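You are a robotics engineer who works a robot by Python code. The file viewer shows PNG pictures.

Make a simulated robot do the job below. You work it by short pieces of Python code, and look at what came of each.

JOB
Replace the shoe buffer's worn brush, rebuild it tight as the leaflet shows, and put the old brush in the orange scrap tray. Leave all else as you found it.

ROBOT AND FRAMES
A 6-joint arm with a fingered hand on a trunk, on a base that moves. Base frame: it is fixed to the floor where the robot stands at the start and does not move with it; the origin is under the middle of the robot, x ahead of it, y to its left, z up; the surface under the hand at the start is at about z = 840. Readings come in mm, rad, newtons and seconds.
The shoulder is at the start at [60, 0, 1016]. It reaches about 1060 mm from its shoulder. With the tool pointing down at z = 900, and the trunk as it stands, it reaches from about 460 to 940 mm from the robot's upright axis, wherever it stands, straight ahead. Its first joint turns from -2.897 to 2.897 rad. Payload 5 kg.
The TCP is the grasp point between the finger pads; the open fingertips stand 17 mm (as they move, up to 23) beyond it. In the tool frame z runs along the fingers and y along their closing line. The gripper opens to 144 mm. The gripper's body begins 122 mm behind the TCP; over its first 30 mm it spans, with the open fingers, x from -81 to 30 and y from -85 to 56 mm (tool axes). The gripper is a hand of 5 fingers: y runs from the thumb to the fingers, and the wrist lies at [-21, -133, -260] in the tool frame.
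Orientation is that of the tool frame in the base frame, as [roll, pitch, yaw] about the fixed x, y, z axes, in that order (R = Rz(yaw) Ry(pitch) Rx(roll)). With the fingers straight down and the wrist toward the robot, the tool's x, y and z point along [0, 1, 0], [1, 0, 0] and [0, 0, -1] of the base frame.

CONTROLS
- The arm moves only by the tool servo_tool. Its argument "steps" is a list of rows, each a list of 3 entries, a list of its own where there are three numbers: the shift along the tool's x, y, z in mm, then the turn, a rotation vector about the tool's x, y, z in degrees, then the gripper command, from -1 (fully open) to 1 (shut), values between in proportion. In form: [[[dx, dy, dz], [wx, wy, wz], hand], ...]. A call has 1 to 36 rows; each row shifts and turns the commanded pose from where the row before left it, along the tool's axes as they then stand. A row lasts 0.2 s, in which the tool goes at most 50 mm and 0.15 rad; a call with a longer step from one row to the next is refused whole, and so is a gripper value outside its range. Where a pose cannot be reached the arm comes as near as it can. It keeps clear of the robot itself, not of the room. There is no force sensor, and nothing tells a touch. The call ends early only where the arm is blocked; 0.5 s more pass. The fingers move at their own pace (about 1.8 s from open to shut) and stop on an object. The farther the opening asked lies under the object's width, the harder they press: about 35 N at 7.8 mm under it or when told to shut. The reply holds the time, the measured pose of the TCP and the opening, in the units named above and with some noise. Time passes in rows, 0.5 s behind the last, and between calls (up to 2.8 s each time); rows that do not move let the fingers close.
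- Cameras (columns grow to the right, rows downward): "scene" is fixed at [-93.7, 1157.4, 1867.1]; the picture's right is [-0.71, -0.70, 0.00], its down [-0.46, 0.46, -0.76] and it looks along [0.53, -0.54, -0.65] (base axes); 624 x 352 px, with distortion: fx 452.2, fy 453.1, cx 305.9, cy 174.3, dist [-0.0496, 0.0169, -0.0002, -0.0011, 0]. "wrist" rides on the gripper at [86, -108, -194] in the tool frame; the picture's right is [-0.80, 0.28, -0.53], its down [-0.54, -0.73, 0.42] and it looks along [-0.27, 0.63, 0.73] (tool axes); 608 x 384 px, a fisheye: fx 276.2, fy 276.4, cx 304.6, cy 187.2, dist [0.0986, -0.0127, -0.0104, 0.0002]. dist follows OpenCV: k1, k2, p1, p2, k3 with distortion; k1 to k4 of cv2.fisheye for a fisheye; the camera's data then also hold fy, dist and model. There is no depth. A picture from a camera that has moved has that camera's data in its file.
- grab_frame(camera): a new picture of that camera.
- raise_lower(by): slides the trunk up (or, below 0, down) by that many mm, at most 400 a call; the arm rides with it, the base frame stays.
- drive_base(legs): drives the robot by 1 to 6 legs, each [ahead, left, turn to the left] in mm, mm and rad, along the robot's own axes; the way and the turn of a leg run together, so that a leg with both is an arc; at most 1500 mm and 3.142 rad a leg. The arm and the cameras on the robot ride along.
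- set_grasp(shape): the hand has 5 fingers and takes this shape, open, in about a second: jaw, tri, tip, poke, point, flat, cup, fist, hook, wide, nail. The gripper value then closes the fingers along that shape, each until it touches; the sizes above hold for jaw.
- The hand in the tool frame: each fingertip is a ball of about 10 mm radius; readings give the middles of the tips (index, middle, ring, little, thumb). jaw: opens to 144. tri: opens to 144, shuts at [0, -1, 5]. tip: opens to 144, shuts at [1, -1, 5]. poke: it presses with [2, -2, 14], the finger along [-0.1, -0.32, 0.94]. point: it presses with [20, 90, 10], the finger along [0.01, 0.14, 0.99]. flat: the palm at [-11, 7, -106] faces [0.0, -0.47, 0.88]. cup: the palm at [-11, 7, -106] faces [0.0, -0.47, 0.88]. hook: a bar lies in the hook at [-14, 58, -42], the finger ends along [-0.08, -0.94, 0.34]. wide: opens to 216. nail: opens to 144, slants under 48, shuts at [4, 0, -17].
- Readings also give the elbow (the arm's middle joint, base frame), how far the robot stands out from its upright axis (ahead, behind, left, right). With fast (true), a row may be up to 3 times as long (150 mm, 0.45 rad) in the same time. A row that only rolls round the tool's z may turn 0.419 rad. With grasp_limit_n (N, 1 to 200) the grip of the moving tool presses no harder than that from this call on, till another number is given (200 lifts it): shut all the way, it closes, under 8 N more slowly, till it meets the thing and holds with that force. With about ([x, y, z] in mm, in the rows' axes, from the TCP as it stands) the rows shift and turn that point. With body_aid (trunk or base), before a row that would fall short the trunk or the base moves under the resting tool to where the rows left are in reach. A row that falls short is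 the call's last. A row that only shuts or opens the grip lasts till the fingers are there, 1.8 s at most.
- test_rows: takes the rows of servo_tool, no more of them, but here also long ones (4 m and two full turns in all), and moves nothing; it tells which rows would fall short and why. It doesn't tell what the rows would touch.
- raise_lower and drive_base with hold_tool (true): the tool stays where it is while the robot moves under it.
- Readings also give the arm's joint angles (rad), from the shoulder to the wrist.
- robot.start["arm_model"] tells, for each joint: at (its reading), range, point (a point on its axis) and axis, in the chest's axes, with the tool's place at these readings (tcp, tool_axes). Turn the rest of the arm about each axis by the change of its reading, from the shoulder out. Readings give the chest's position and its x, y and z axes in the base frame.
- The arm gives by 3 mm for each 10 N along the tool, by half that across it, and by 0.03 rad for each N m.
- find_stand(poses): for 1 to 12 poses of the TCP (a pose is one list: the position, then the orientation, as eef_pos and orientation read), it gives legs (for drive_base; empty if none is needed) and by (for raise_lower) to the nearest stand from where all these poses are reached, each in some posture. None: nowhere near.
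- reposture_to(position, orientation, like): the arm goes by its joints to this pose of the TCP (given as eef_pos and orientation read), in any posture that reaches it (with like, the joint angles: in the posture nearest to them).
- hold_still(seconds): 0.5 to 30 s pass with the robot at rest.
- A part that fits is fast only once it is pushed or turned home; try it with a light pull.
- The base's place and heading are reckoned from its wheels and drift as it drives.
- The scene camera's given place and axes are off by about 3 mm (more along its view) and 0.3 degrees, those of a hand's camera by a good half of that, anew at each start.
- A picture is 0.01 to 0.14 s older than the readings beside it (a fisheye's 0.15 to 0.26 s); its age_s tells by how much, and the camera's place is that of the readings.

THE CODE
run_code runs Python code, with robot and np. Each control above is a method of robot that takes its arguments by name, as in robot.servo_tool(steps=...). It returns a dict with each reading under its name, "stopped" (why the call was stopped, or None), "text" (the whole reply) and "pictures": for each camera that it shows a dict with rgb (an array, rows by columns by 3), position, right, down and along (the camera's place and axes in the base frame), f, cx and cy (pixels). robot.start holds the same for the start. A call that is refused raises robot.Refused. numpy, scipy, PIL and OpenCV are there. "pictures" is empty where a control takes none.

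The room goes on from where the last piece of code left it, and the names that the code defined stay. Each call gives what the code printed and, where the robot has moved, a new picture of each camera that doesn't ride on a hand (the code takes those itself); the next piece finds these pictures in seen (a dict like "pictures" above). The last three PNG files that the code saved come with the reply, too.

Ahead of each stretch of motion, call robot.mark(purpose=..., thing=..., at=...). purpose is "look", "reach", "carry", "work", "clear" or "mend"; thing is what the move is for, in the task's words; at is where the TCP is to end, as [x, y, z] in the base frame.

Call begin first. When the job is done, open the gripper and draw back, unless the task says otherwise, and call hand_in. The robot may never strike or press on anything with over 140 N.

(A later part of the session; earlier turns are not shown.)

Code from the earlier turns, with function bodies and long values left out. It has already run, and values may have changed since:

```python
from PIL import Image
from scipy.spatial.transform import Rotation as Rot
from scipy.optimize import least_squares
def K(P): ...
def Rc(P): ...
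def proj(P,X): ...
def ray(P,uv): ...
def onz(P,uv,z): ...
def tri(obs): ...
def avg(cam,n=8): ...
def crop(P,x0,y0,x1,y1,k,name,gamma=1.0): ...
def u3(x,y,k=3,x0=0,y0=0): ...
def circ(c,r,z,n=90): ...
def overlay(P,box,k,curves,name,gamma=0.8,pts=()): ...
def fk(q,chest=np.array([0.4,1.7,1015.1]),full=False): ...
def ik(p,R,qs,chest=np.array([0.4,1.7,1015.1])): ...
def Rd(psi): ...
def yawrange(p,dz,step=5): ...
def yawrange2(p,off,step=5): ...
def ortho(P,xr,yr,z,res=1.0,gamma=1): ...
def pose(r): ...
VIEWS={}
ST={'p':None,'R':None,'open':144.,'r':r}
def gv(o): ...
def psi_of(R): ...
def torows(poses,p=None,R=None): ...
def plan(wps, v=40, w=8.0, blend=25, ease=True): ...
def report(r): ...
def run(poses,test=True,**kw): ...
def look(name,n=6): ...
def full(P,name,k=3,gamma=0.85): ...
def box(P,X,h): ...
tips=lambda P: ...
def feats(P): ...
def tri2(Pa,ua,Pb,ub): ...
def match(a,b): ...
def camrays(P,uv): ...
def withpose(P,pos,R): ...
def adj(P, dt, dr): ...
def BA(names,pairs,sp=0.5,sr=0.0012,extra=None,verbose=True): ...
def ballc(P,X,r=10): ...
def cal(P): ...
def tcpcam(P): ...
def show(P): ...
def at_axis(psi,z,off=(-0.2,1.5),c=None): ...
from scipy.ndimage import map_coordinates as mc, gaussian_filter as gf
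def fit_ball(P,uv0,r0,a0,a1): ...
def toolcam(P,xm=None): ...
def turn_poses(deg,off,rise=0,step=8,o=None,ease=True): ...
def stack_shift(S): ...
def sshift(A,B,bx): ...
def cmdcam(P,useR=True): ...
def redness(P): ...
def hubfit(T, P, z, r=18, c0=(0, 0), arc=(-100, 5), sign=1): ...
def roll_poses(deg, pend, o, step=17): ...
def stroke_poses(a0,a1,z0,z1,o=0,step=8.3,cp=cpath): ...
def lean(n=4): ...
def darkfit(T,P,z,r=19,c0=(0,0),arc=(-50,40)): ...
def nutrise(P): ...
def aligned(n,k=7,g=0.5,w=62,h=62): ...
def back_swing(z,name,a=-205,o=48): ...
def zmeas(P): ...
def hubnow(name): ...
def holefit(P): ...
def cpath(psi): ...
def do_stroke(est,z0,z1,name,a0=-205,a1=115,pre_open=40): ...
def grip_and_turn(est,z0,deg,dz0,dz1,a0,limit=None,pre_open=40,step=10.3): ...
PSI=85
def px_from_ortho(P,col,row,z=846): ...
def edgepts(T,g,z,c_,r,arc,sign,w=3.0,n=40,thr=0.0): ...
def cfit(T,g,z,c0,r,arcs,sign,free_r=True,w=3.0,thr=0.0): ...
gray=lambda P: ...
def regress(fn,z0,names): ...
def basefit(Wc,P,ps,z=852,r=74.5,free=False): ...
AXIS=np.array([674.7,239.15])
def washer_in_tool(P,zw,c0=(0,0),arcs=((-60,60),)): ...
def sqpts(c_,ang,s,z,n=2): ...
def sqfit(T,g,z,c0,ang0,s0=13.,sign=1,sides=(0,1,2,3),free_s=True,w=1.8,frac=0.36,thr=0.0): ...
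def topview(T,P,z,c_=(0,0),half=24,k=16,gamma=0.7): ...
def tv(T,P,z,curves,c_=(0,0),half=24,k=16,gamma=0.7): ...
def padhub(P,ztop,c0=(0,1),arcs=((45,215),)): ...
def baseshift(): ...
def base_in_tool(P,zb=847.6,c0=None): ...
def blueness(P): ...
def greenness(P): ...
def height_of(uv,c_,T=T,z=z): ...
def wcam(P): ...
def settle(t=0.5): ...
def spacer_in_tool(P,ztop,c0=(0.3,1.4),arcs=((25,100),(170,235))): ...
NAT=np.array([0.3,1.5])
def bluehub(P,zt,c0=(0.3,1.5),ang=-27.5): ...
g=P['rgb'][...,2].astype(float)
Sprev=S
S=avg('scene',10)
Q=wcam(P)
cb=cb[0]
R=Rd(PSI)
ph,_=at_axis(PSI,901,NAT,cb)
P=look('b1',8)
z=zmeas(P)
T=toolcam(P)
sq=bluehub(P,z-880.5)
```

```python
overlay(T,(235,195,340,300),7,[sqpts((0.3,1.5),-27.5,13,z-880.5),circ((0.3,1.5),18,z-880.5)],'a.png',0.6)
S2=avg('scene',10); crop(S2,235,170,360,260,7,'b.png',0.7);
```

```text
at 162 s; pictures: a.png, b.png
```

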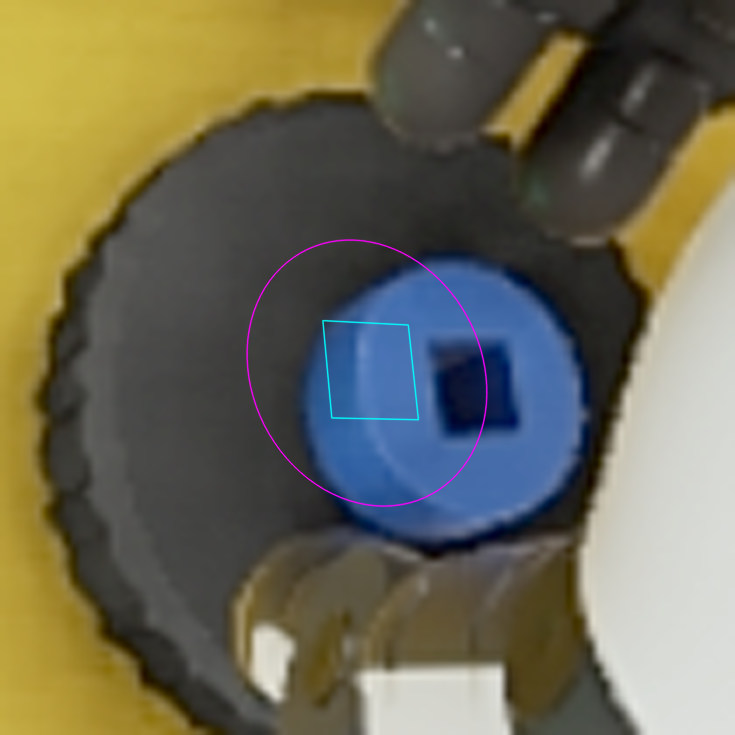

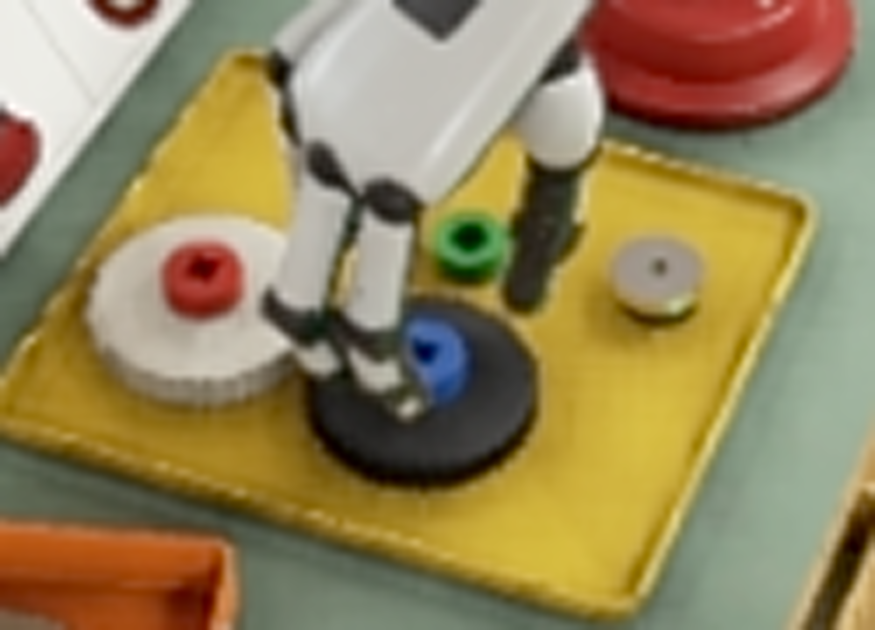

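```python
c0=onz(T,u3(475,389,7,235,195),z-880.5)[0,:2]; sq=bluehub(P,z-880.5,c0,-33); print(sq)
cb=(wcam(P)['position']*0+(pose(P['r'])[0]+tcpcam(P)[0])/2+R@np.r_[sq[0][:2],0])[:2]; print(cb,'square angle in the world',(psi_of(pose(P['r'])[1])+90-sq[0][2])%90)
PSB=PSI+(-27.4-sq[0][2]); print('grip yaw',PSB)
Rb=Rd(PSB); cw=ST['p']+R@np.r_[sq[0][:2],0]; p=cw-Rb@np.r_[NAT,0]+[0,0,881.3-z]
robot.mark(purpose='reach',thing='new brush',at=list(p))
r=run(plan([(p+[0,0,19],Rb,56),(p+[0,0,14],Rb,56)],v=8,w=3,blend=5)+[(p+[0,0,14],Rb,56)])
P=look('b2',8); z=zmeas(P); T=toolcam(P)
def findblue(P,zt):
    im=P['rgb'].astype(float); m=((im[...,2]-im[...,0])>45)&(im[...,2]>90); ys,xs=np.nonzero(m); return len(xs),xs.mean(),ys.mean()
print(findblue(P,0)); sq=bluehub(P,z-880.5); print(z,sq)
overlay(T,(235,195,340,300),7,[sqpts(sq[0][:2],sq[0][2],13,z-880.5),circ(sq[0][:2],18,z-880.5)],'a.png',0.6);
```

```text
(array([-14.61,   7.3 , -30.52,  12.99]), 44, 0.13)
[594.05 511.44] square angle in the world 25.670178657888556
grip yaw 88.11683213797937
t 163.3 pos [594.5 508.7 896. ] psi 88.4 err [-0.22  0.57  0.67] rot [-0.03  0.06  0.3 ] open 56.1 stop None
(2462, np.float64(144.76441917140536), np.float64(271.6186027619821))
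895.9250287686568 (array([  1.04,   1.68, -25.07,  12.76]), 44, 0.1)
at 163 s; pictures: scene, a.png
```

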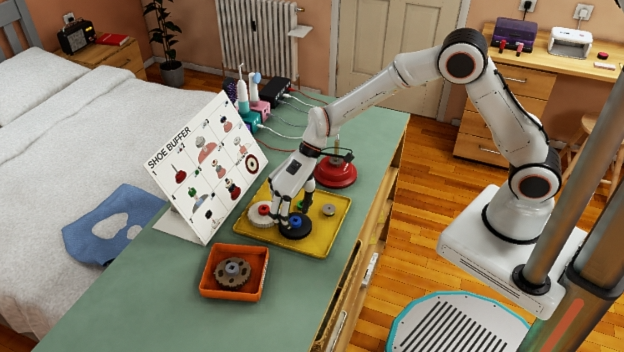

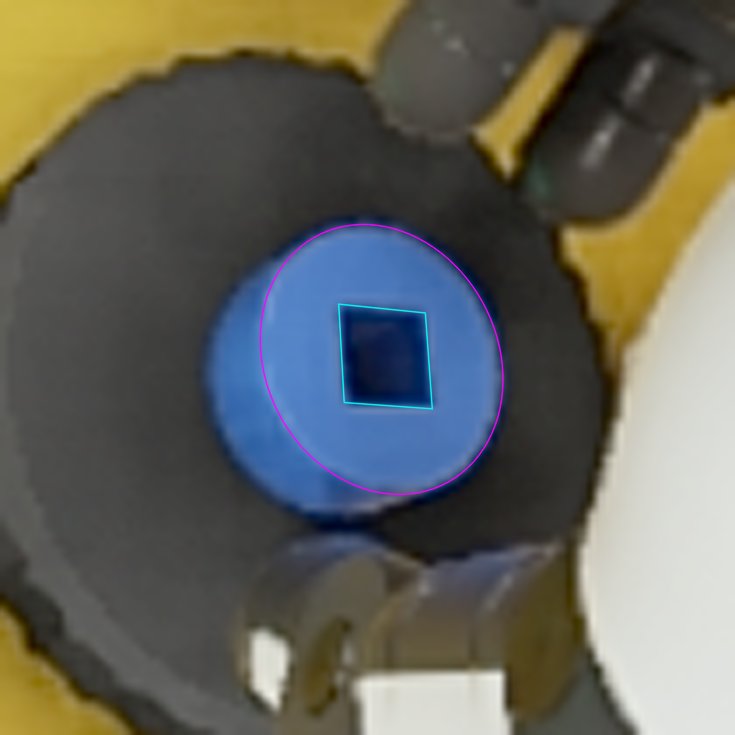

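```python
R=ST['R']; p=ST['p']+R@np.r_[0.7*(sq[0][:2]-NAT),0]+[0,0,881.3-z]
r=run([(p+[0,0,d],R,52) for d in (10,4,1,0,0)])
P=look('b3',8); z=zmeas(P); sq=bluehub(P,z-880.5,ang=-25); print(z,sq,r['fingertips'])
assert np.linalg.norm(sq[0][:2]-NAT)<3.5 and sq[1]>30
p=ST['p']+R@np.r_[0.6*(sq[0][:2]-NAT),0]+[0,0,np.clip(881.3-z,-1,1)*0.7]
r=run([(p,R,44),(p,R,0),(p,R,0)],grasp_limit_n=25); print(r['fingertips'])
P=look('b4',8); z=zmeas(P); sq=bluehub(P,z-880.5,ang=-25); print(z,sq)
Image.fromarray(np.hstack([crop(VIEWS[n],225,190,340,305,6,None,0.6) for n in ('b3','b4')])).save('a.png')
```

```text
t 164.8 pos [594.8 510.4 882.5] psi 88.4 err [0.6  2.12 1.8 ] rot [-0.03  0.06  0.3 ] open 52.8 stop None
882.0753953606988 (array([  1.08,   1.5 , -29.63,  12.74]), 44, 0.01) [[11.6, 35.1, 4.6], [-12.4, 36.5, 5.0], [-35.9, -9.7, -79.1], [-52.0, -10.8, -88.2], [-0.3, -36.8, 3.8]]
t 166.3 pos [594.4 510.2 882.3] psi 88.3 err [0.67 1.9  2.14] rot [ 0.14 -0.23  0.19] open 34.6 stop None
[[11.9, 26.9, 4.6], [-11.9, 25.9, 3.7], [-36.0, -7.4, -92.0], [-52.5, -7.9, -100.8], [1.2, -21.1, 2.7]]
882.0194715464473 (array([  0.18,   4.7 , -28.31,  13.05]), 44, 0.11)
at 166 s; pictures: scene, a.png
```

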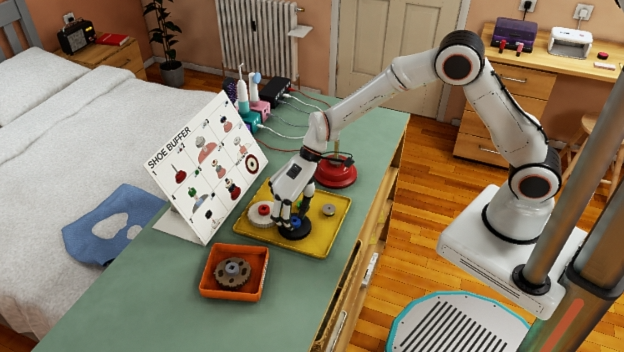

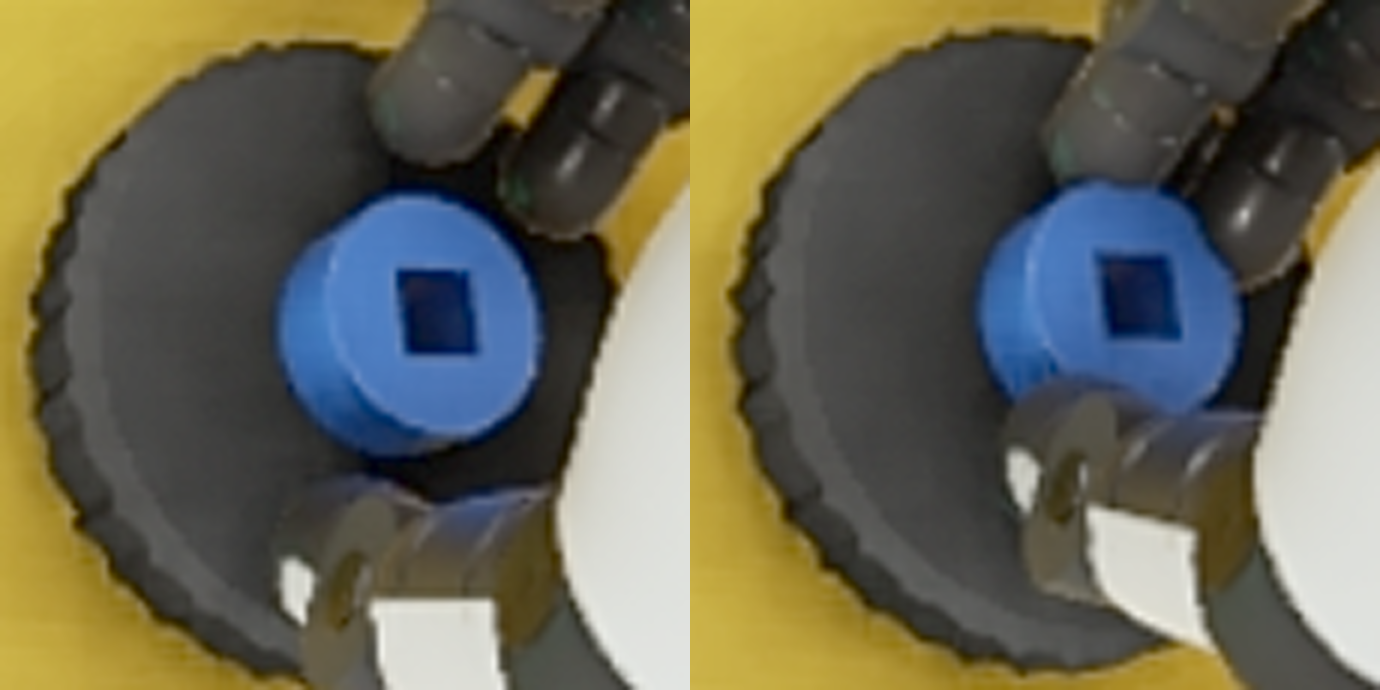

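```python
robot.mark(purpose='carry',thing='new brush onto the shaft',at=[675,237,946])
R=ST['R']; p=ST['p'].copy()
r=run([(p+[0,0,d],R,0) for d in (2,6,12,17,19,19)]); print(r['fingertips'])
P=look('b5',10); z=zmeas(P); print(z,bluehub(P,1.5,(0.2,4.5),-27))
A,B=VIEWS['b4'],P
print('hole',sshift(A,B,(288,228,312,250)),'rim L',sshift(A,B,(236,215,250,275)),'rim top',sshift(A,B,(250,196,280,212)))
Image.fromarray(np.hstack([crop(VIEWS[n],225,190,340,305,6,None,0.6) for n in ('b4','b5')])).save('a.png')
```

```text
t 167.8 pos [594.4 509.1 900.2] psi 88.4 err [0.67 0.8  1.04] rot [-0.04 -0.06  0.3 ] open 34.3 stop None
[[11.9, 26.9, 4.6], [-11.9, 25.9, 3.7], [-35.6, -6.7, -91.1], [-52.5, -7.9, -100.8], [1.5, -22.3, 1.5]]
900.0770695446224 (array([  0.34,   4.42, -29.58,  13.1 ]), 44, 0.01)
hole [-0.22  0.13] rim L [-0.11  0.55] rim top [-0.09  0.42]
at 168 s; pictures: scene, a.png
```

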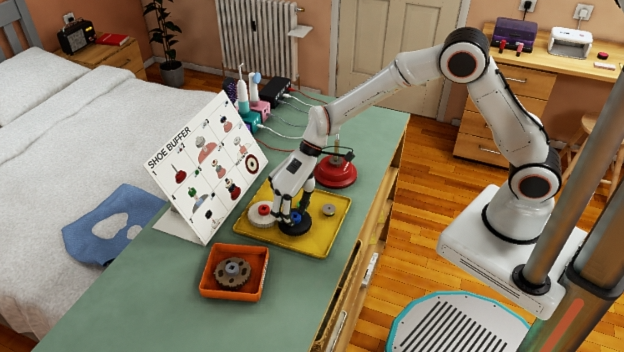

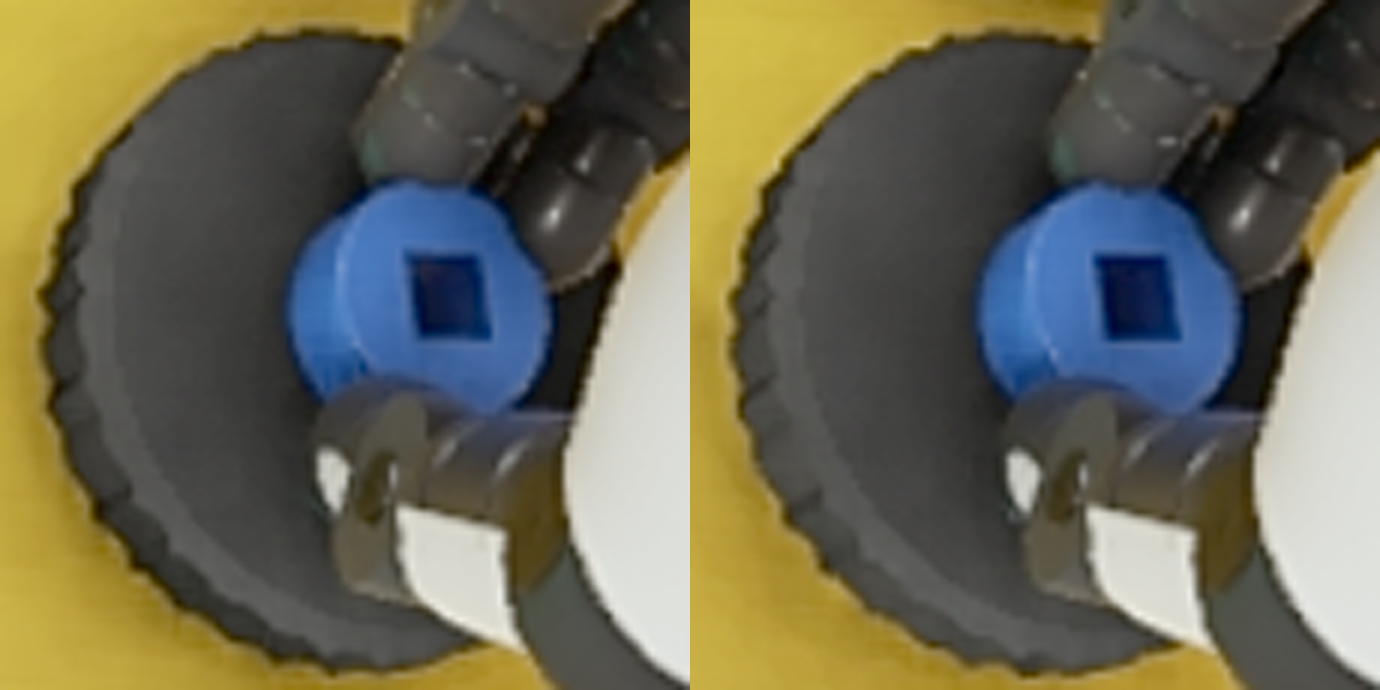

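```python
def part_motion(A,B,c_,zt,ch=(0,2),hubr=18):
    T=toolcam(A); pts=[]
    def band(r0,r1,z,a0,a1,nr=9,na=50):
        for rr in np.linspace(r0,r1,nr):
            a=np.radians(np.linspace(a0,a1,na)); pts.append(np.c_[c_[0]+rr*np.cos(a),c_[1]+rr*np.sin(a),np.full(na,zt+z)])
    band(4,10.5,0,0,360,7,50); band(hubr-2.5,hubr+2.5,0,-50,45,6,25); band(hubr-2.5,hubr+2.5,0,165,215,6,15); band(hubr-2.5,hubr+2.5,15,-45,15,6,20)
    band(44,48,15.5,-100,30,5,60); band(48,53,32,-100,10,7,70); band(48,53,17,45,85,7,30)
    X=np.vstack(pts); u=proj(T,X); o=np.r_[c_,zt]
    ga=[gf(A['rgb'][...,k].astype(float),0.6) for k in ch]; gb=[gf(B['rgb'][...,k].astype(float),0.6) for k in ch]
    va=[mc(g_,u[:,::-1].T,order=1) for g_ in ga]
    def f(v):
        v=v-1; u2=proj(T,Rot.from_rotvec(np.radians(v[3:6])).apply(X-o)+o+v[:3])
        return np.r_[np.concatenate([(1+v[6+i])*mc(g_,u2[:,::-1].T,order=1)-a_ for i,(g_,a_) in enumerate(zip(gb,va))]),v[2]*25]
    s=least_squares(f,np.ones(6+len(ch)),loss='soft_l1',f_scale=5,diff_step=0.02); return s.x[:6]-1
print('b4->b5',part_motion(VIEWS['b4'],VIEWS['b5'],(0.95,3.7),0))
Q=wcam(VIEWS['o5']); L=onz(Q,[u3(228,226,5,180,195),u3(233,446,5,180,195)],894); d=L[0]-L[1]; print('label',L,np.degrees(np.arctan2(d[1],d[0]))-90)
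ims=[]
for n in ('o1','o2','s3'):
    P=VIEWS[n]; z=zmeas(P); c_=base_in_tool(P)[0]; T=toolcam(P)
    ims.append(tv(T,P,z-991.5,[sqpts(c_,-27.4,12,0)],c_=c_,half=13,k=20,gamma=0.9))
Image.fromarray(np.hstack(ims)).save('a.png')
print([ (n,sqfit(toolcam(VIEWS[n]),gray(VIEWS[n]),0,(0.3,3),-28,13,thr=1)[0]) for n in ('o6','o7','o8')])
```

```text
b4->b5 [-0.23  0.26  0.81 -0.27 -0.22 -0.58]
label [[629.39 246.02 894.  ]
 [647.52 202.02 894.  ]] 22.396047793211395
[('o6', array([  0.3 ,   2.25, -26.04,  12.62])), ('o7', array([  0.03,   1.76, -25.99,  12.67])), ('o8', array([ -1.01,   2.31, -24.99,  12.61]))]
at 168 s; pictures: a.png
```

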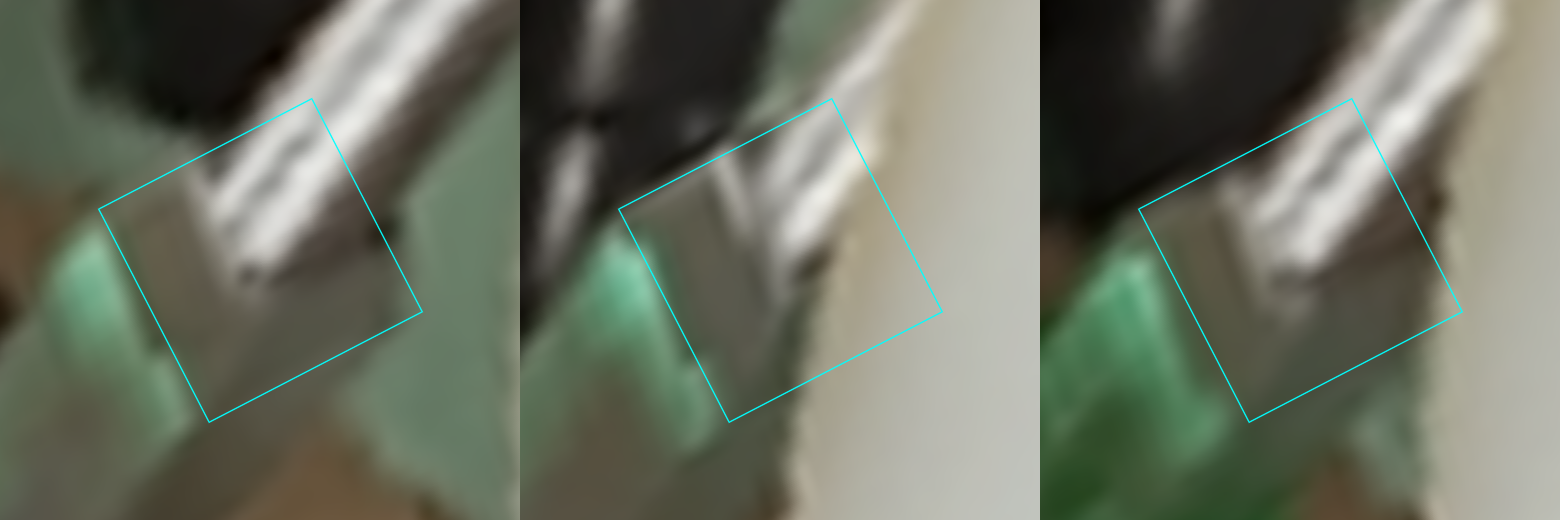

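```python
HOLE=np.array([0.9,3.5]); PSN=84.3
ph,R=at_axis(PSN,1064,HOLE,AXIS); p=ST['p'].copy()
r=run(plan([(p+[0,-10,110],R,0),([640,380,1085],R,0),(ph+[0,0,21],R,0),(ph,R,0)],v=32,blend=24)+[(ph,R,0)]*3)
P=look('b6',10); show(P); z=zmeas(P); T=toolcam(P); bt=base_in_tool(P); print(z,bt,bluehub(P,0,HOLE,-28),r['fingertips'])
print('b5->b6',part_motion(VIEWS['b5'],P,HOLE,0))
overlay(T,(160,185,340,345),6,[circ(bt[0],74.5,z-847.6),circ(bt[0],3.7,z-1018.5),sqpts(HOLE,-28,13,0)],'a.png',0.6);
```

```text
t 171.6 pos [ 677.4  235.3 1064.5] psi 84.3 err [ 2.15 -0.28  0.5 ] rot [ 0.11  0.16 -0.01] open 33.8 stop None
cam-TCP [ 676.93  235.73 1063.45] -cmd [ 1.68  0.16 -0.55] rot [0.12 0.16 0.03]
1063.9734738908007 (array([2.95, 1.43]), 74.5, 40, 0.17) (array([  0.83,   3.6 , -30.56,  13.04]), 44, 0.06) [[11.9, 26.9, 4.6], [-11.9, 25.9, 3.7], [-35.5, -7.4, -93.2], [-52.5, -7.9, -100.8], [1.5, -22.3, 1.5]]
b5->b6 [-0.22  0.    0.09  1.08 -0.52  0.76]
at 172 s; pictures: scene, a.png
```

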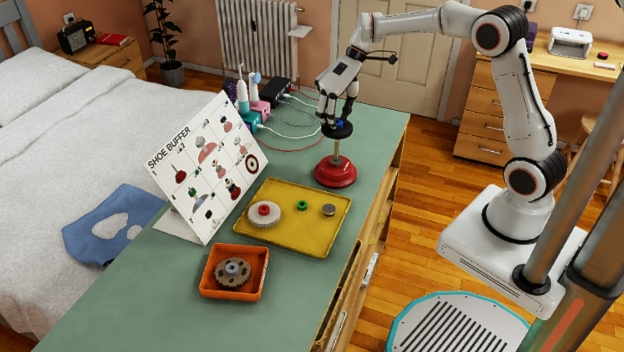

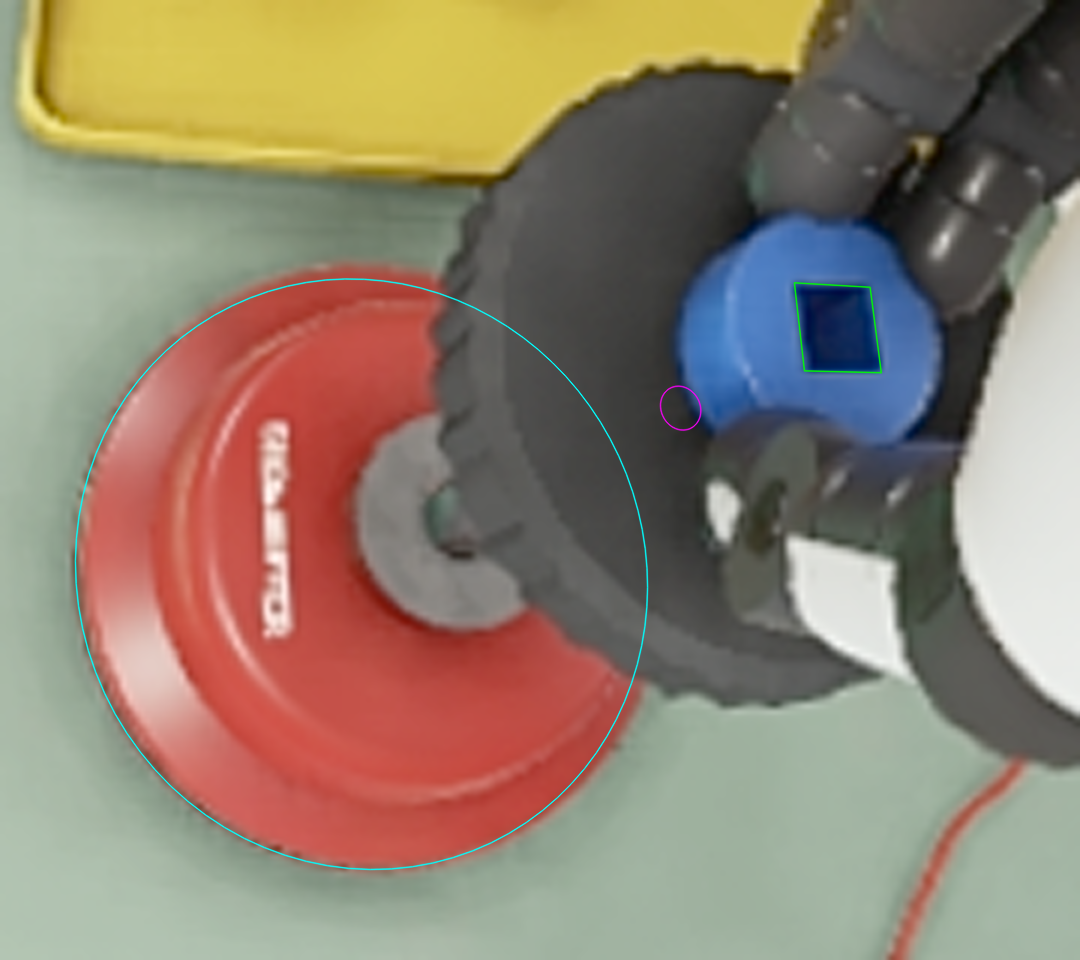

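```python
def axis_in_tool(P,depth):
    bt=base_in_tool(P); Rm_=Rot.from_matrix([tcpcam(P)[1],pose(P['r'])[1]]).mean().as_matrix(); v=Rm_.T@np.array([0,0,-1.])
    return bt[0]-(zmeas(P)-847.6-depth)*v[:2]/v[2]
for n,d in (('s2',51),('s3',0),('p2',2),('p3',2),('v2',1),('o3',0),('o5',0)): print(n,axis_in_tool(VIEWS[n],d))
ax=axis_in_tool(P,35); print(ax)
HOLE=np.array([0.85,3.5]); PSN=83.6
cw=ST['p']+ST['R']@np.r_[HOLE+0.75*(ax-HOLE),0]; R=Rd(PSN); p=cw-R@np.r_[HOLE,0]+[0,0,1057-z]
r=run([((ST['p']+p)/2,R,0),(p+[0,0,1],R,0),(p,R,0),(p,R,0)])
P=look('b7',10); show(P); z=zmeas(P); ax=axis_in_tool(P,35); print(z,ax,ax-HOLE,bluehub(P,0,HOLE,-28))
```

```text
s2 [2.45 1.58]
s3 [-1.61 -0.38]
p2 [-0.57  2.1 ]
p3 [-0.2   0.93]
v2 [1.2  1.81]
o3 [0.7  2.33]
o5 [-0.14  1.6 ]
[3.5  1.74]
t 172.6 pos [ 673.4  235.4 1057.8] psi 83.8 err [0.31 0.94 0.77] rot [0.05 0.17 0.24] open 33.7 stop None
cam-TCP [ 674.33  234.18 1056.51] -cmd [ 1.24 -0.28 -0.52] rot [0.13 0.19 0.21]
1057.1548789409162 [1.1  3.38] [ 0.25 -0.12] (array([  1.32,   3.3 , -29.9 ,  12.99]), 44, 0.06)
at 173 s; pictures: scene
```

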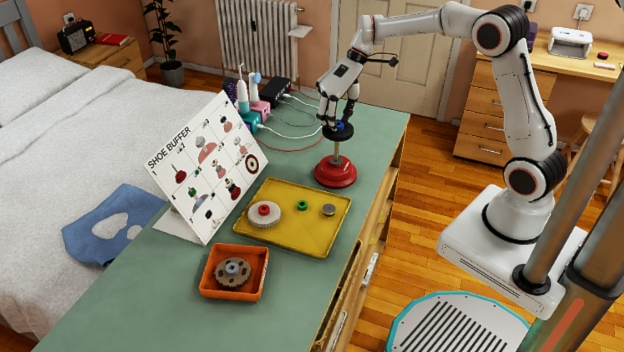

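```python
HOLE=np.array([1.0,3.4]); R=ST['R']; p=ST['p']+[0,0,1033-z]
r=run([(p+[0,0,d],R,0) for d in (22,18,13,8,4,1,0,0)])
P=look('b8',10); show(P); z=zmeas(P); ax=axis_in_tool(P,35); print(z,ax,ax-HOLE,bluehub(P,0,HOLE,-28)); S=baseshift()
overlay(toolcam(P),(260,205,335,280),8,[circ(ax,3.7,z-1018.5)],'a.png',0.6);
```

```text
t 174.6 pos [ 673.1  236.4 1033.1] psi 83.8 err [0.01 1.94 0.23] rot [0.05 0.17 0.24] open 33.7 stop None
cam-TCP [ 672.61  236.57 1032.69] -cmd [-0.49  2.12 -0.18] rot [0.02 0.21 0.19]
1032.8961440076387 [0.31 2.38] [-0.69 -1.02] (array([  1.31,   3.3 , -30.07,  12.98]), 44, 0.03)
base shift px [0.05 0.02]
at 175 s; pictures: scene, a.png
```

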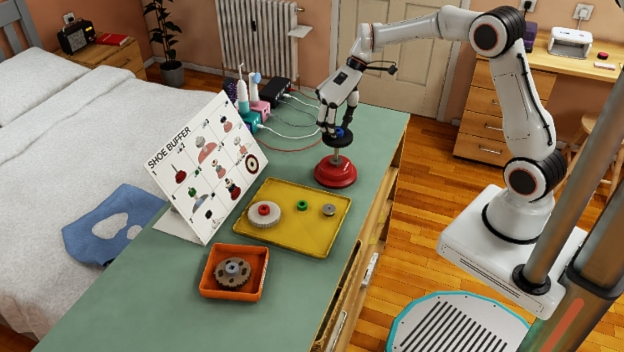

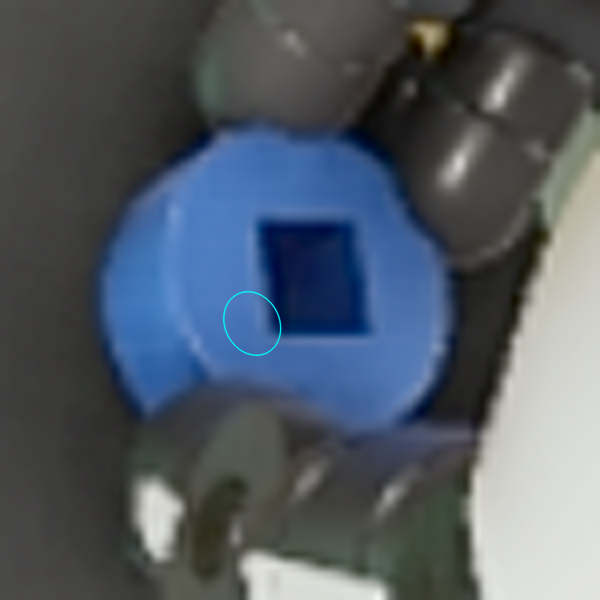

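```python
R=ST['R']; p=ST['p']+R@np.r_[0.7*(ax-HOLE),0]+[0,0,1020.5-z]
r=run([(p+[0,0,d],R,0) for d in (11.5,9.5,7,4.5,2,0.5,0,0)])
P=look('b9',10); show(P); z=zmeas(P); ax=axis_in_tool(P,35); print(z,ax,ax-HOLE,bluehub(P,0,HOLE,-28),r['fingertips']); S=baseshift()
print(part_motion(VIEWS['b8'],P,HOLE,0))
overlay(toolcam(P),(260,205,335,280),8,[circ(ax,3.7,z-1018.5)],'a.png',0.6);
```

```text
t 176.3 pos [ 675.1  234.4 1020.7] psi 83.8 err [1.61 0.7  0.22] rot [0.17 0.15 0.24] open 32.6 stop None
cam-TCP [ 674.91  234.14 1019.88] -cmd [ 1.42  0.44 -0.6 ] rot [0.07 0.26 0.14]
1020.2880996387827 [1.22 3.25] [ 0.22 -0.15] (array([  0.86,   3.46, -29.86,  12.77]), 44, 0.13) [[12.0, 26.1, 5.5], [-13.2, 24.8, 5.2], [-36.6, -5.9, -92.7], [-52.5, -7.9, -100.8], [1.5, -22.3, 1.5]]
base shift px [0.03 0.02]
[-0.4   0.03  0.12  0.23  0.79 -0.06]
at 176 s; pictures: scene, a.png
```

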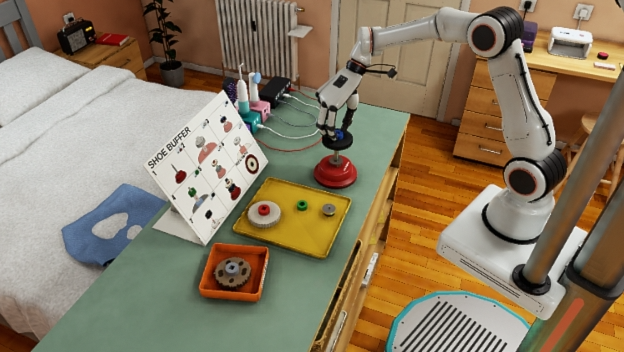

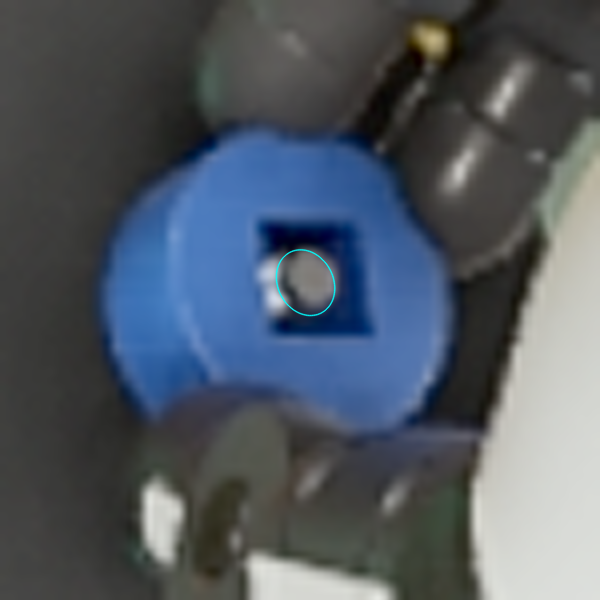

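```python
R=ST['R']; p=ST['p']+[0,0,1000-z]
r=run([(p+[0,0,d],R,0) for d in (18.5,15,10.5,6,2,0,0)])
P=look('b10',6); z=zmeas(P); ax=axis_in_tool(P,20); print(z,ax,ax-HOLE,r['fingertips'])
assert z-ST['p'][2]<2.5
p=ST['p']+R@np.r_[0.6*(ax-HOLE),0]+[0,0,955-z]
r=run([(p+[0,0,d],R,0) for d in (42,36,29,22,15,8,3,0,0)])
P=look('b11',6); z=zmeas(P); ax=axis_in_tool(P,20); print(z,ax,ax-HOLE,r['fingertips']); S=baseshift()
Image.fromarray(np.hstack([crop(P,225,190,340,305,6,None,0.6),crop(S,305,115,375,200,8,None,0.7)[:680].repeat(1,0)[np.minimum(np.arange(690),679)]])).save('a.png')
```

```text
t 177.8 pos [ 674.   235.  1000.4] psi 83.7 err [0.51 1.3  0.21] rot [0.15 0.04 0.12] open 32.6 stop None
1000.2441847199743 [0.07 2.95] [-0.93 -0.45] [[12.0, 26.1, 5.5], [-13.4, 25.6, 4.8], [-36.6, -5.9, -92.7], [-52.5, -7.9, -100.8], [1.5, -22.3, 1.5]]
t 179.7 pos [674.9 233.8 955.5] psi 83.8 err [0.88 0.44 0.56] rot [0.17 0.15 0.24] open 32.5 stop None
955.105449498481 [1.1  3.13] [ 0.1  -0.27] [[12.0, 26.1, 5.5], [-13.4, 25.6, 4.8], [-36.6, -5.9, -92.7], [-52.5, -7.9, -100.8], [1.5, -22.3, 1.5]]
base shift px [-0.02 -0.03]
at 180 s; pictures: scene, a.png
```

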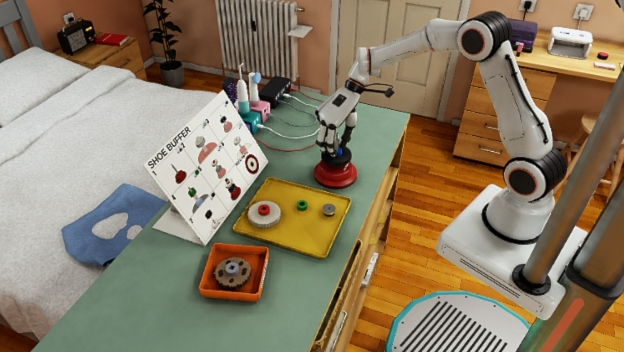

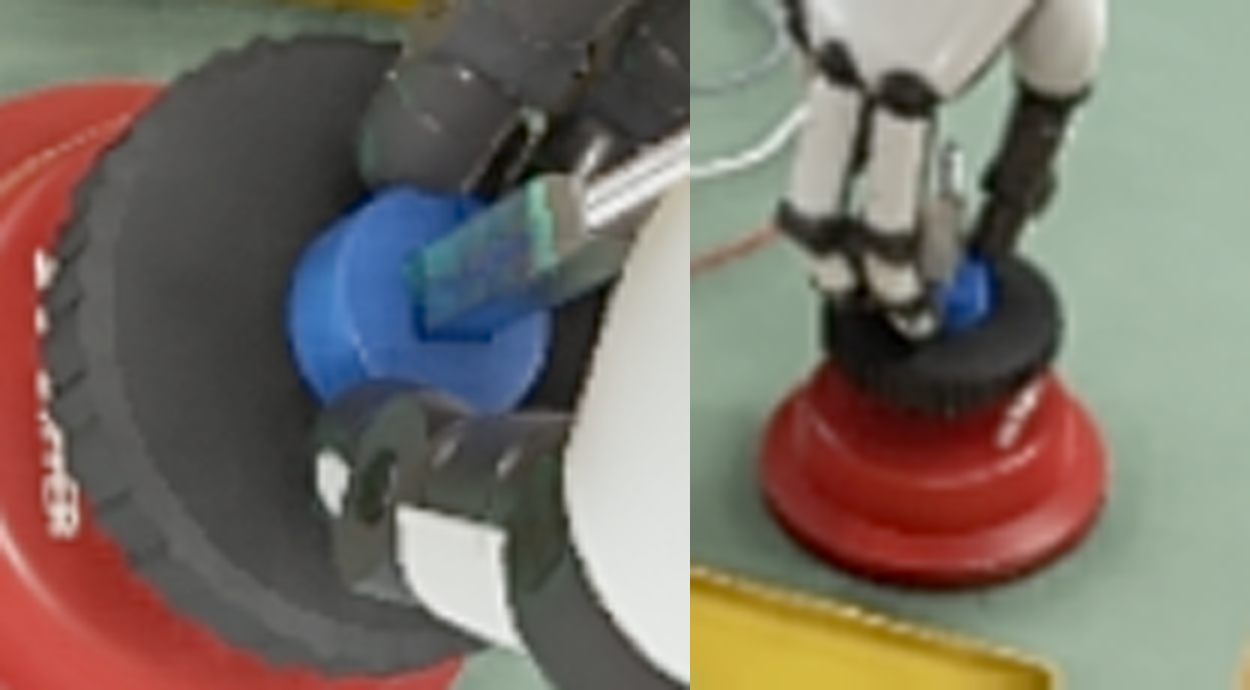

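```python
R=ST['R']; p=ST['p']+[0,0,943.0-z]
r=run([(p+[0,0,d],R,0) for d in (9,5,2,0,0)])
P=look('b12',6); print(zmeas(P),r['fingertips'])
robot.mark(purpose='clear',thing='new brush',at=list(p+[0,0,100]))
p2=p+[0,0,3.5]
r=run([(p2,R,0),(p2,R,56),(p2,R,56)]); P=look('b13',10); z=zmeas(P); ax=axis_in_tool(P,0); print(z,ax)
T=toolcam(P)
for zz in (944,946,948): print(zz,cfit(T,P['rgb'][...,2].astype(float),z-zz,ax,18,[(45,105),(165,225)],-1,thr=1))
overlay(T,(245,195,340,290),7,[circ(ax,17.9,z-946),circ(ax,17.9,z-931),sqpts(ax,-28.7,12,z-990)],'a.png',0.6);
```

```text
t 180.8 pos [675.2 233.8 946.2] psi 83.9 err [1.18 0.44 3.36] rot [0.21 0.03 0.29] open 33.4 stop None
945.9916827207126 [[12.0, 26.1, 5.5], [-13.1, 25.0, 4.0], [-36.6, -5.9, -92.7], [-52.5, -7.9, -100.8], [1.5, -22.3, 1.5]]
t 183.0 pos [675.5 233.7 945.9] psi 83.8 err [ 1.48  0.34 -0.44] rot [0.05 0.23 0.24] open 49.3 stop None
945.9719796390889 [1.19 4.04]
944 (array([0.05, 5.52]), 17.9, 78, 0.1)
946 (array([0.91, 4.36]), 17.71, 78, 0.11)
948 (array([1.81, 3.16]), 17.54, 78, 0.1)
at 183 s; pictures: scene, a.png
```

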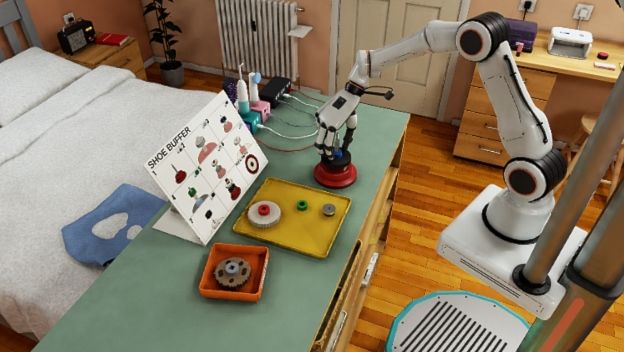

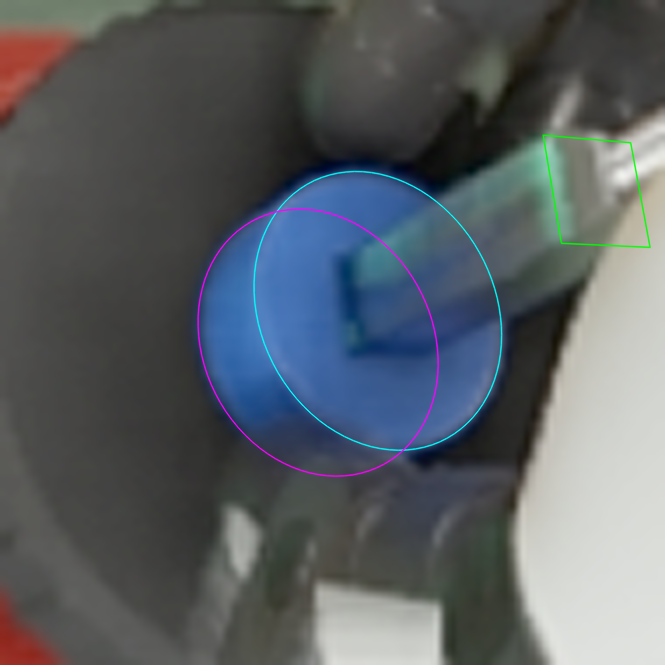

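```python
R=Rd(PSI); p=ST['p'].copy(); NAT=np.array([0.3,1.4]); ph,_=at_axis(PSI,880,NAT,(642.2,432.8))
robot.mark(purpose='reach',thing='green spacer',at=[642,431,862])
r=run(plan([(p+[0,1,108],ST['R'],58),([648,400,1050],R,54),(ph+[0,0,70],R,52),(ph,R,52)],v=32,blend=18)+[(ph,R,52)]*3)
P=look('g1',8); show(P); z=zmeas(P); T=toolcam(P)
sp=spacer_in_tool(P,861.8); bore=cfit(T,P['rgb'][...,1].astype(float),z-861.8,sp[0],9,[(0,360)],1,thr=1); print(z,sp,bore)
overlay(T,(235,195,340,300),7,[circ(sp[0],16.6,z-861.8),circ(sp[0],16.6,z-847),circ(sp[0],9,z-861.8)],'a.png',0.6);
```

```text
t 187.3 pos [641.2 435.9 878.5] psi 85.2 err [-1.18  4.52 -1.5 ] rot [ 0.02 -0.06  0.21] open 54.2 stop None
cam-TCP [641.04 436.73 877.98] -cmd [-1.34  5.35 -2.02] rot [ 0.12 -0.15  0.23]
878.2398467802286 (array([-0.6, -2.8]), 16.6, 80, 0.1) (array([-0.39, -2.88]), 9.04, 40, 0.1)
at 187 s; pictures: scene, a.png
```

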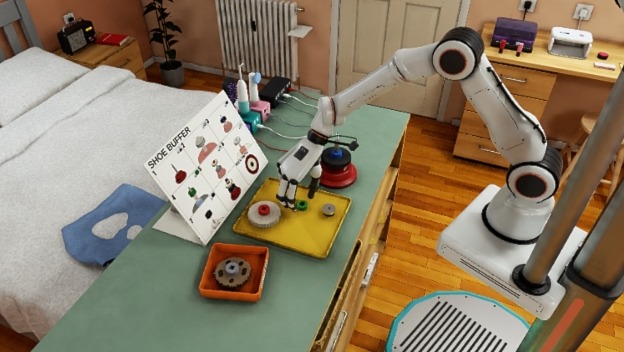

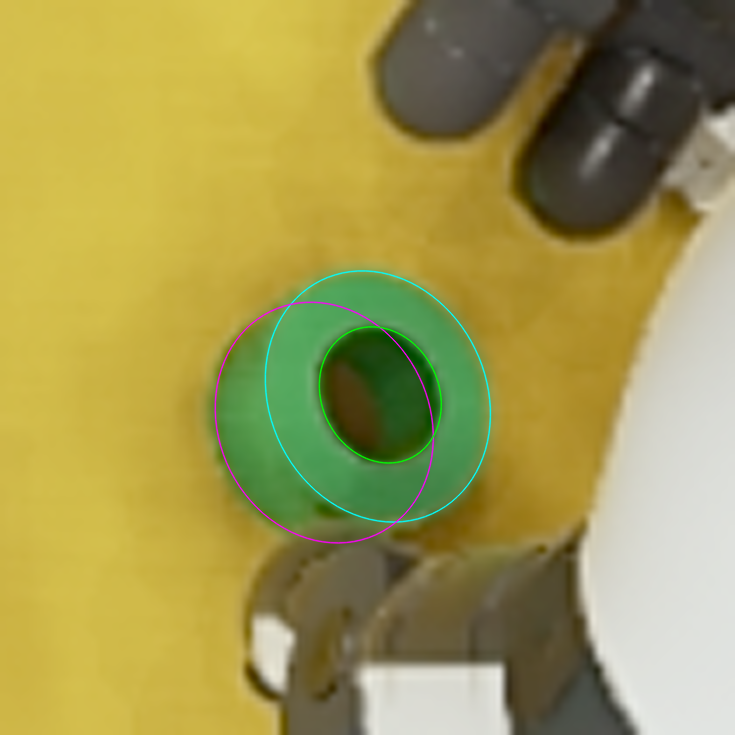

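```python
R=ST['R']; dxy=R@np.r_[0.85*(sp[0]-NAT),0]; p=ST['p']+dxy+[0,0,862.6-z]
r=run([(p-dxy*k+[0,0,d],R,50) for k,d in ((.6,13),(.2,8),(0,3.5),(0,0.7),(0,0),(0,0))])
P=look('g2',8); z=zmeas(P); sp=spacer_in_tool(P,861.8); print(z,sp,r['fingertips'])
assert np.linalg.norm(sp[0]-NAT)<3.5
p=ST['p']+R@np.r_[0.6*(sp[0]-NAT),0]+[0,0,np.clip(862.6-z,-1.5,1.5)*0.8]
r=run([(p,R,42),(p,R,0),(p,R,0)],grasp_limit_n=18); print(r['fingertips'])
P=look('g3',8); z=zmeas(P); print(z,cfit(toolcam(P),P['rgb'][...,1].astype(float),z-861.8,NAT,9,[(0,360)],1,thr=1))
Image.fromarray(np.hstack([crop(VIEWS[n],250,195,340,290,7,None,0.6) for n in ('g2','g3')])).save('a.png')
```

```text
t 188.6 pos [642.6 428.9 863.8] psi 85.2 err [-0.23  1.14 -0.56] rot [ 0.09 -0.06  0.21] open 49.2 stop None
864.0049194929605 (array([1.19, 4.54]), 16.6, 80, 0.1) [[12.8, 34.9, 4.7], [-12.9, 34.9, 6.1], [-35.1, -10.0, -79.0], [-52.0, -12.2, -88.1], [0.1, -35.7, 4.2]]
t 191.1 pos [640.7 430.1 863.4] psi 85.2 err [-1.77  0.42  0.16] rot [ 0.09 -0.06  0.21] open 25.4 stop None
[[11.6, 21.1, 5.8], [-13.9, 19.8, 5.1], [-35.1, -9.5, -89.4], [-50.9, -9.2, -96.9], [0.5, -24.3, 4.6]]
863.6157691497078 (array([0.7 , 0.73]), 9.06, 40, 0.11)
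at 191 s; pictures: scene, a.png
```

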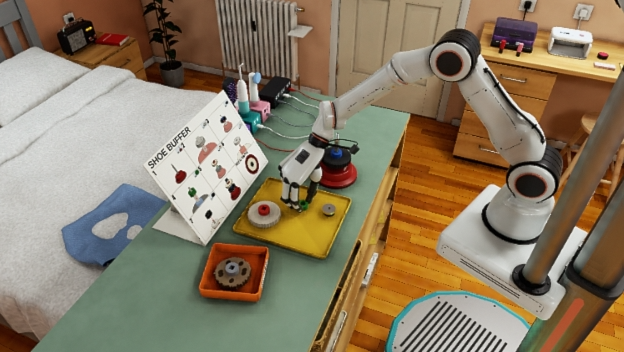

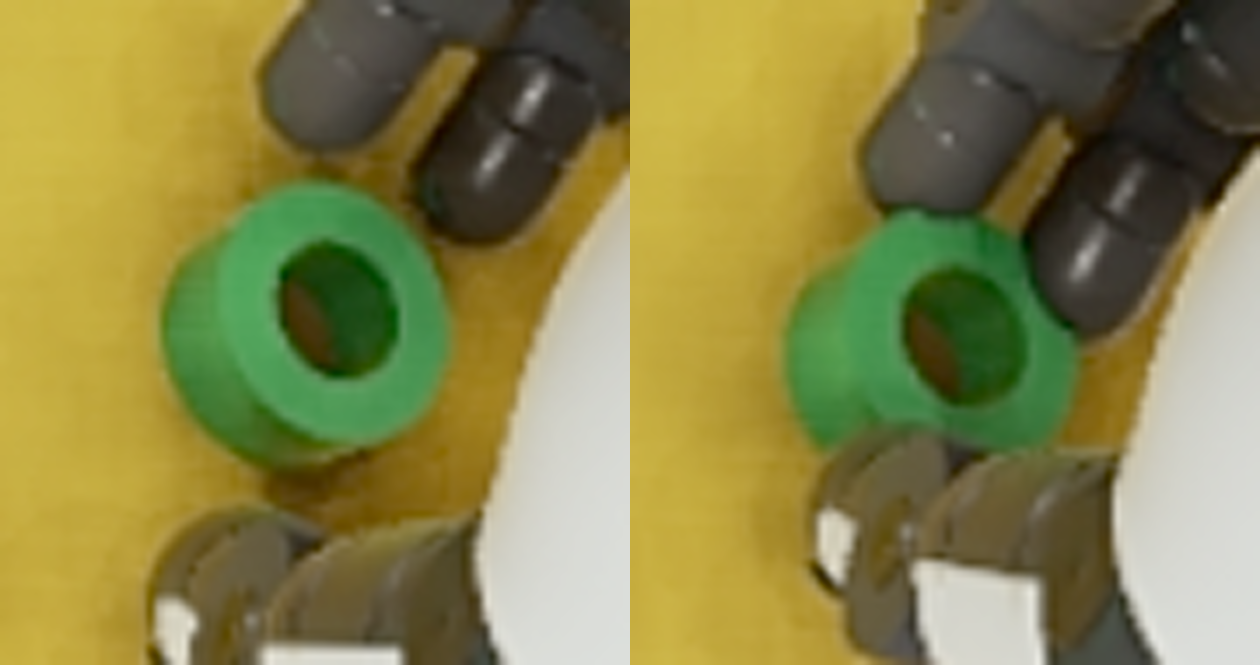

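```python
HOLE=np.array([0.7,0.7]); R=Rd(PSI); p=ST['p'].copy(); ph,_=at_axis(PSI,1044,HOLE,AXIS)
robot.mark(purpose='carry',thing='green spacer onto the shaft',at=[675,238,963])
r=run(plan([(p+[0,0,130],R,0),([660,350,1062],R,0),(ph+[0,0,18],R,0),(ph,R,0)],v=32,blend=22)+[(ph,R,0)]*3)
P=look('g4',10); show(P); z=zmeas(P); T=toolcam(P); ax=axis_in_tool(P,17)
def bore(P,zt=1.8,c0=(0.7,0.7)): return cfit(toolcam(P),P['rgb'][...,1].astype(float),zt,c0,9,[(60,220)],1,thr=1,free_r=False)
print(z,ax,bore(P),r['fingertips'])
overlay(T,(235,195,340,300),7,[circ(HOLE,16.6,1.8),circ(HOLE,16.6,16.8),circ(HOLE,9,1.8),circ(ax,3.7,z-1018.5),circ(ax,17.9,z-946.3)],'a.png',0.6);
```

```text
t 194.4 pos [ 675.2  238.  1044.3] psi 85.2 err [-0.14 -0.39  0.3 ] rot [-0.09  0.06  0.15] open 24.3 stop None
cam-TCP [ 677.2   237.41 1043.76] -cmd [ 1.86 -0.99 -0.24] rot [0.11 0.09 0.24]
1044.0299422391888 [ 2.66 -0.02] (array([0.47, 1.21]), 9.0, 40, 0.1) [[12.6, 22.4, 5.9], [-13.9, 19.8, 5.1], [-35.9, -6.0, -92.6], [-51.3, -8.2, -100.7], [0.2, -23.4, 4.2]]
at 194 s; pictures: scene, a.png
```

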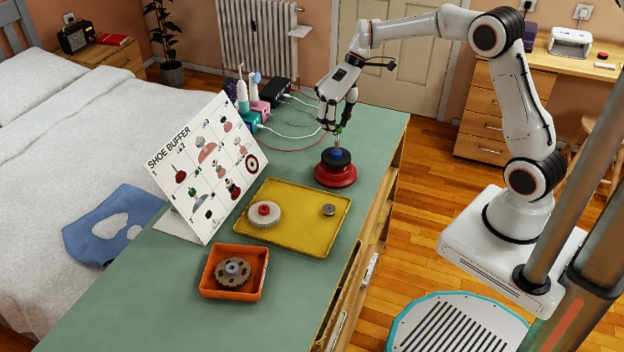

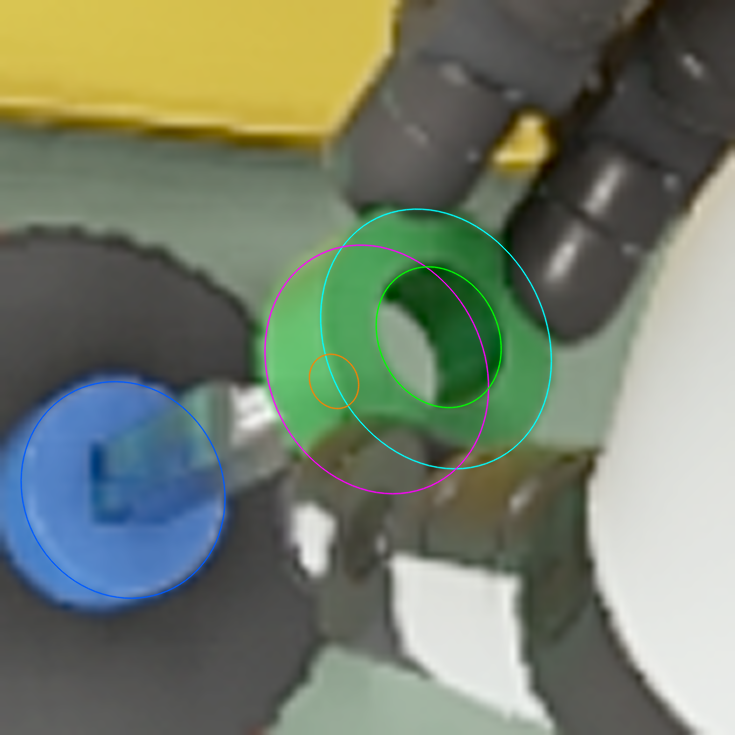

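```python
HOLE=np.array([0.6,1.0]); R=ST['R']; dxy=R@np.r_[0.8*(ax-HOLE),0]; p=ST['p']+dxy+[0,0,1015-z]
r=run([(p-dxy*k+[0,0,d],R,0) for k,d in ((.5,27),(0,22),(0,15),(0,8),(0,3),(0,0),(0,0),(0,0))])
P=look('g5',10); z=zmeas(P); T=toolcam(P); ax=axis_in_tool(P,17); print(z,ax,ax-HOLE,bore(P))
overlay(T,(250,205,335,290),7,[circ(HOLE,9,1.8),circ(ax,3.7,z-1018.5)],'a.png',0.6);
```

```text
t 196.1 pos [ 673.9  237.1 1015. ] psi 85.2 err [ 0.27 -0.62  0.03] rot [-0.09  0.06  0.15] open 23.6 stop None
1015.0161569818811 [0.3  0.98] [-0.3  -0.02] (array([0.28, 0.94]), 9.0, 34, 0.11)
at 196 s; pictures: scene, a.png
```

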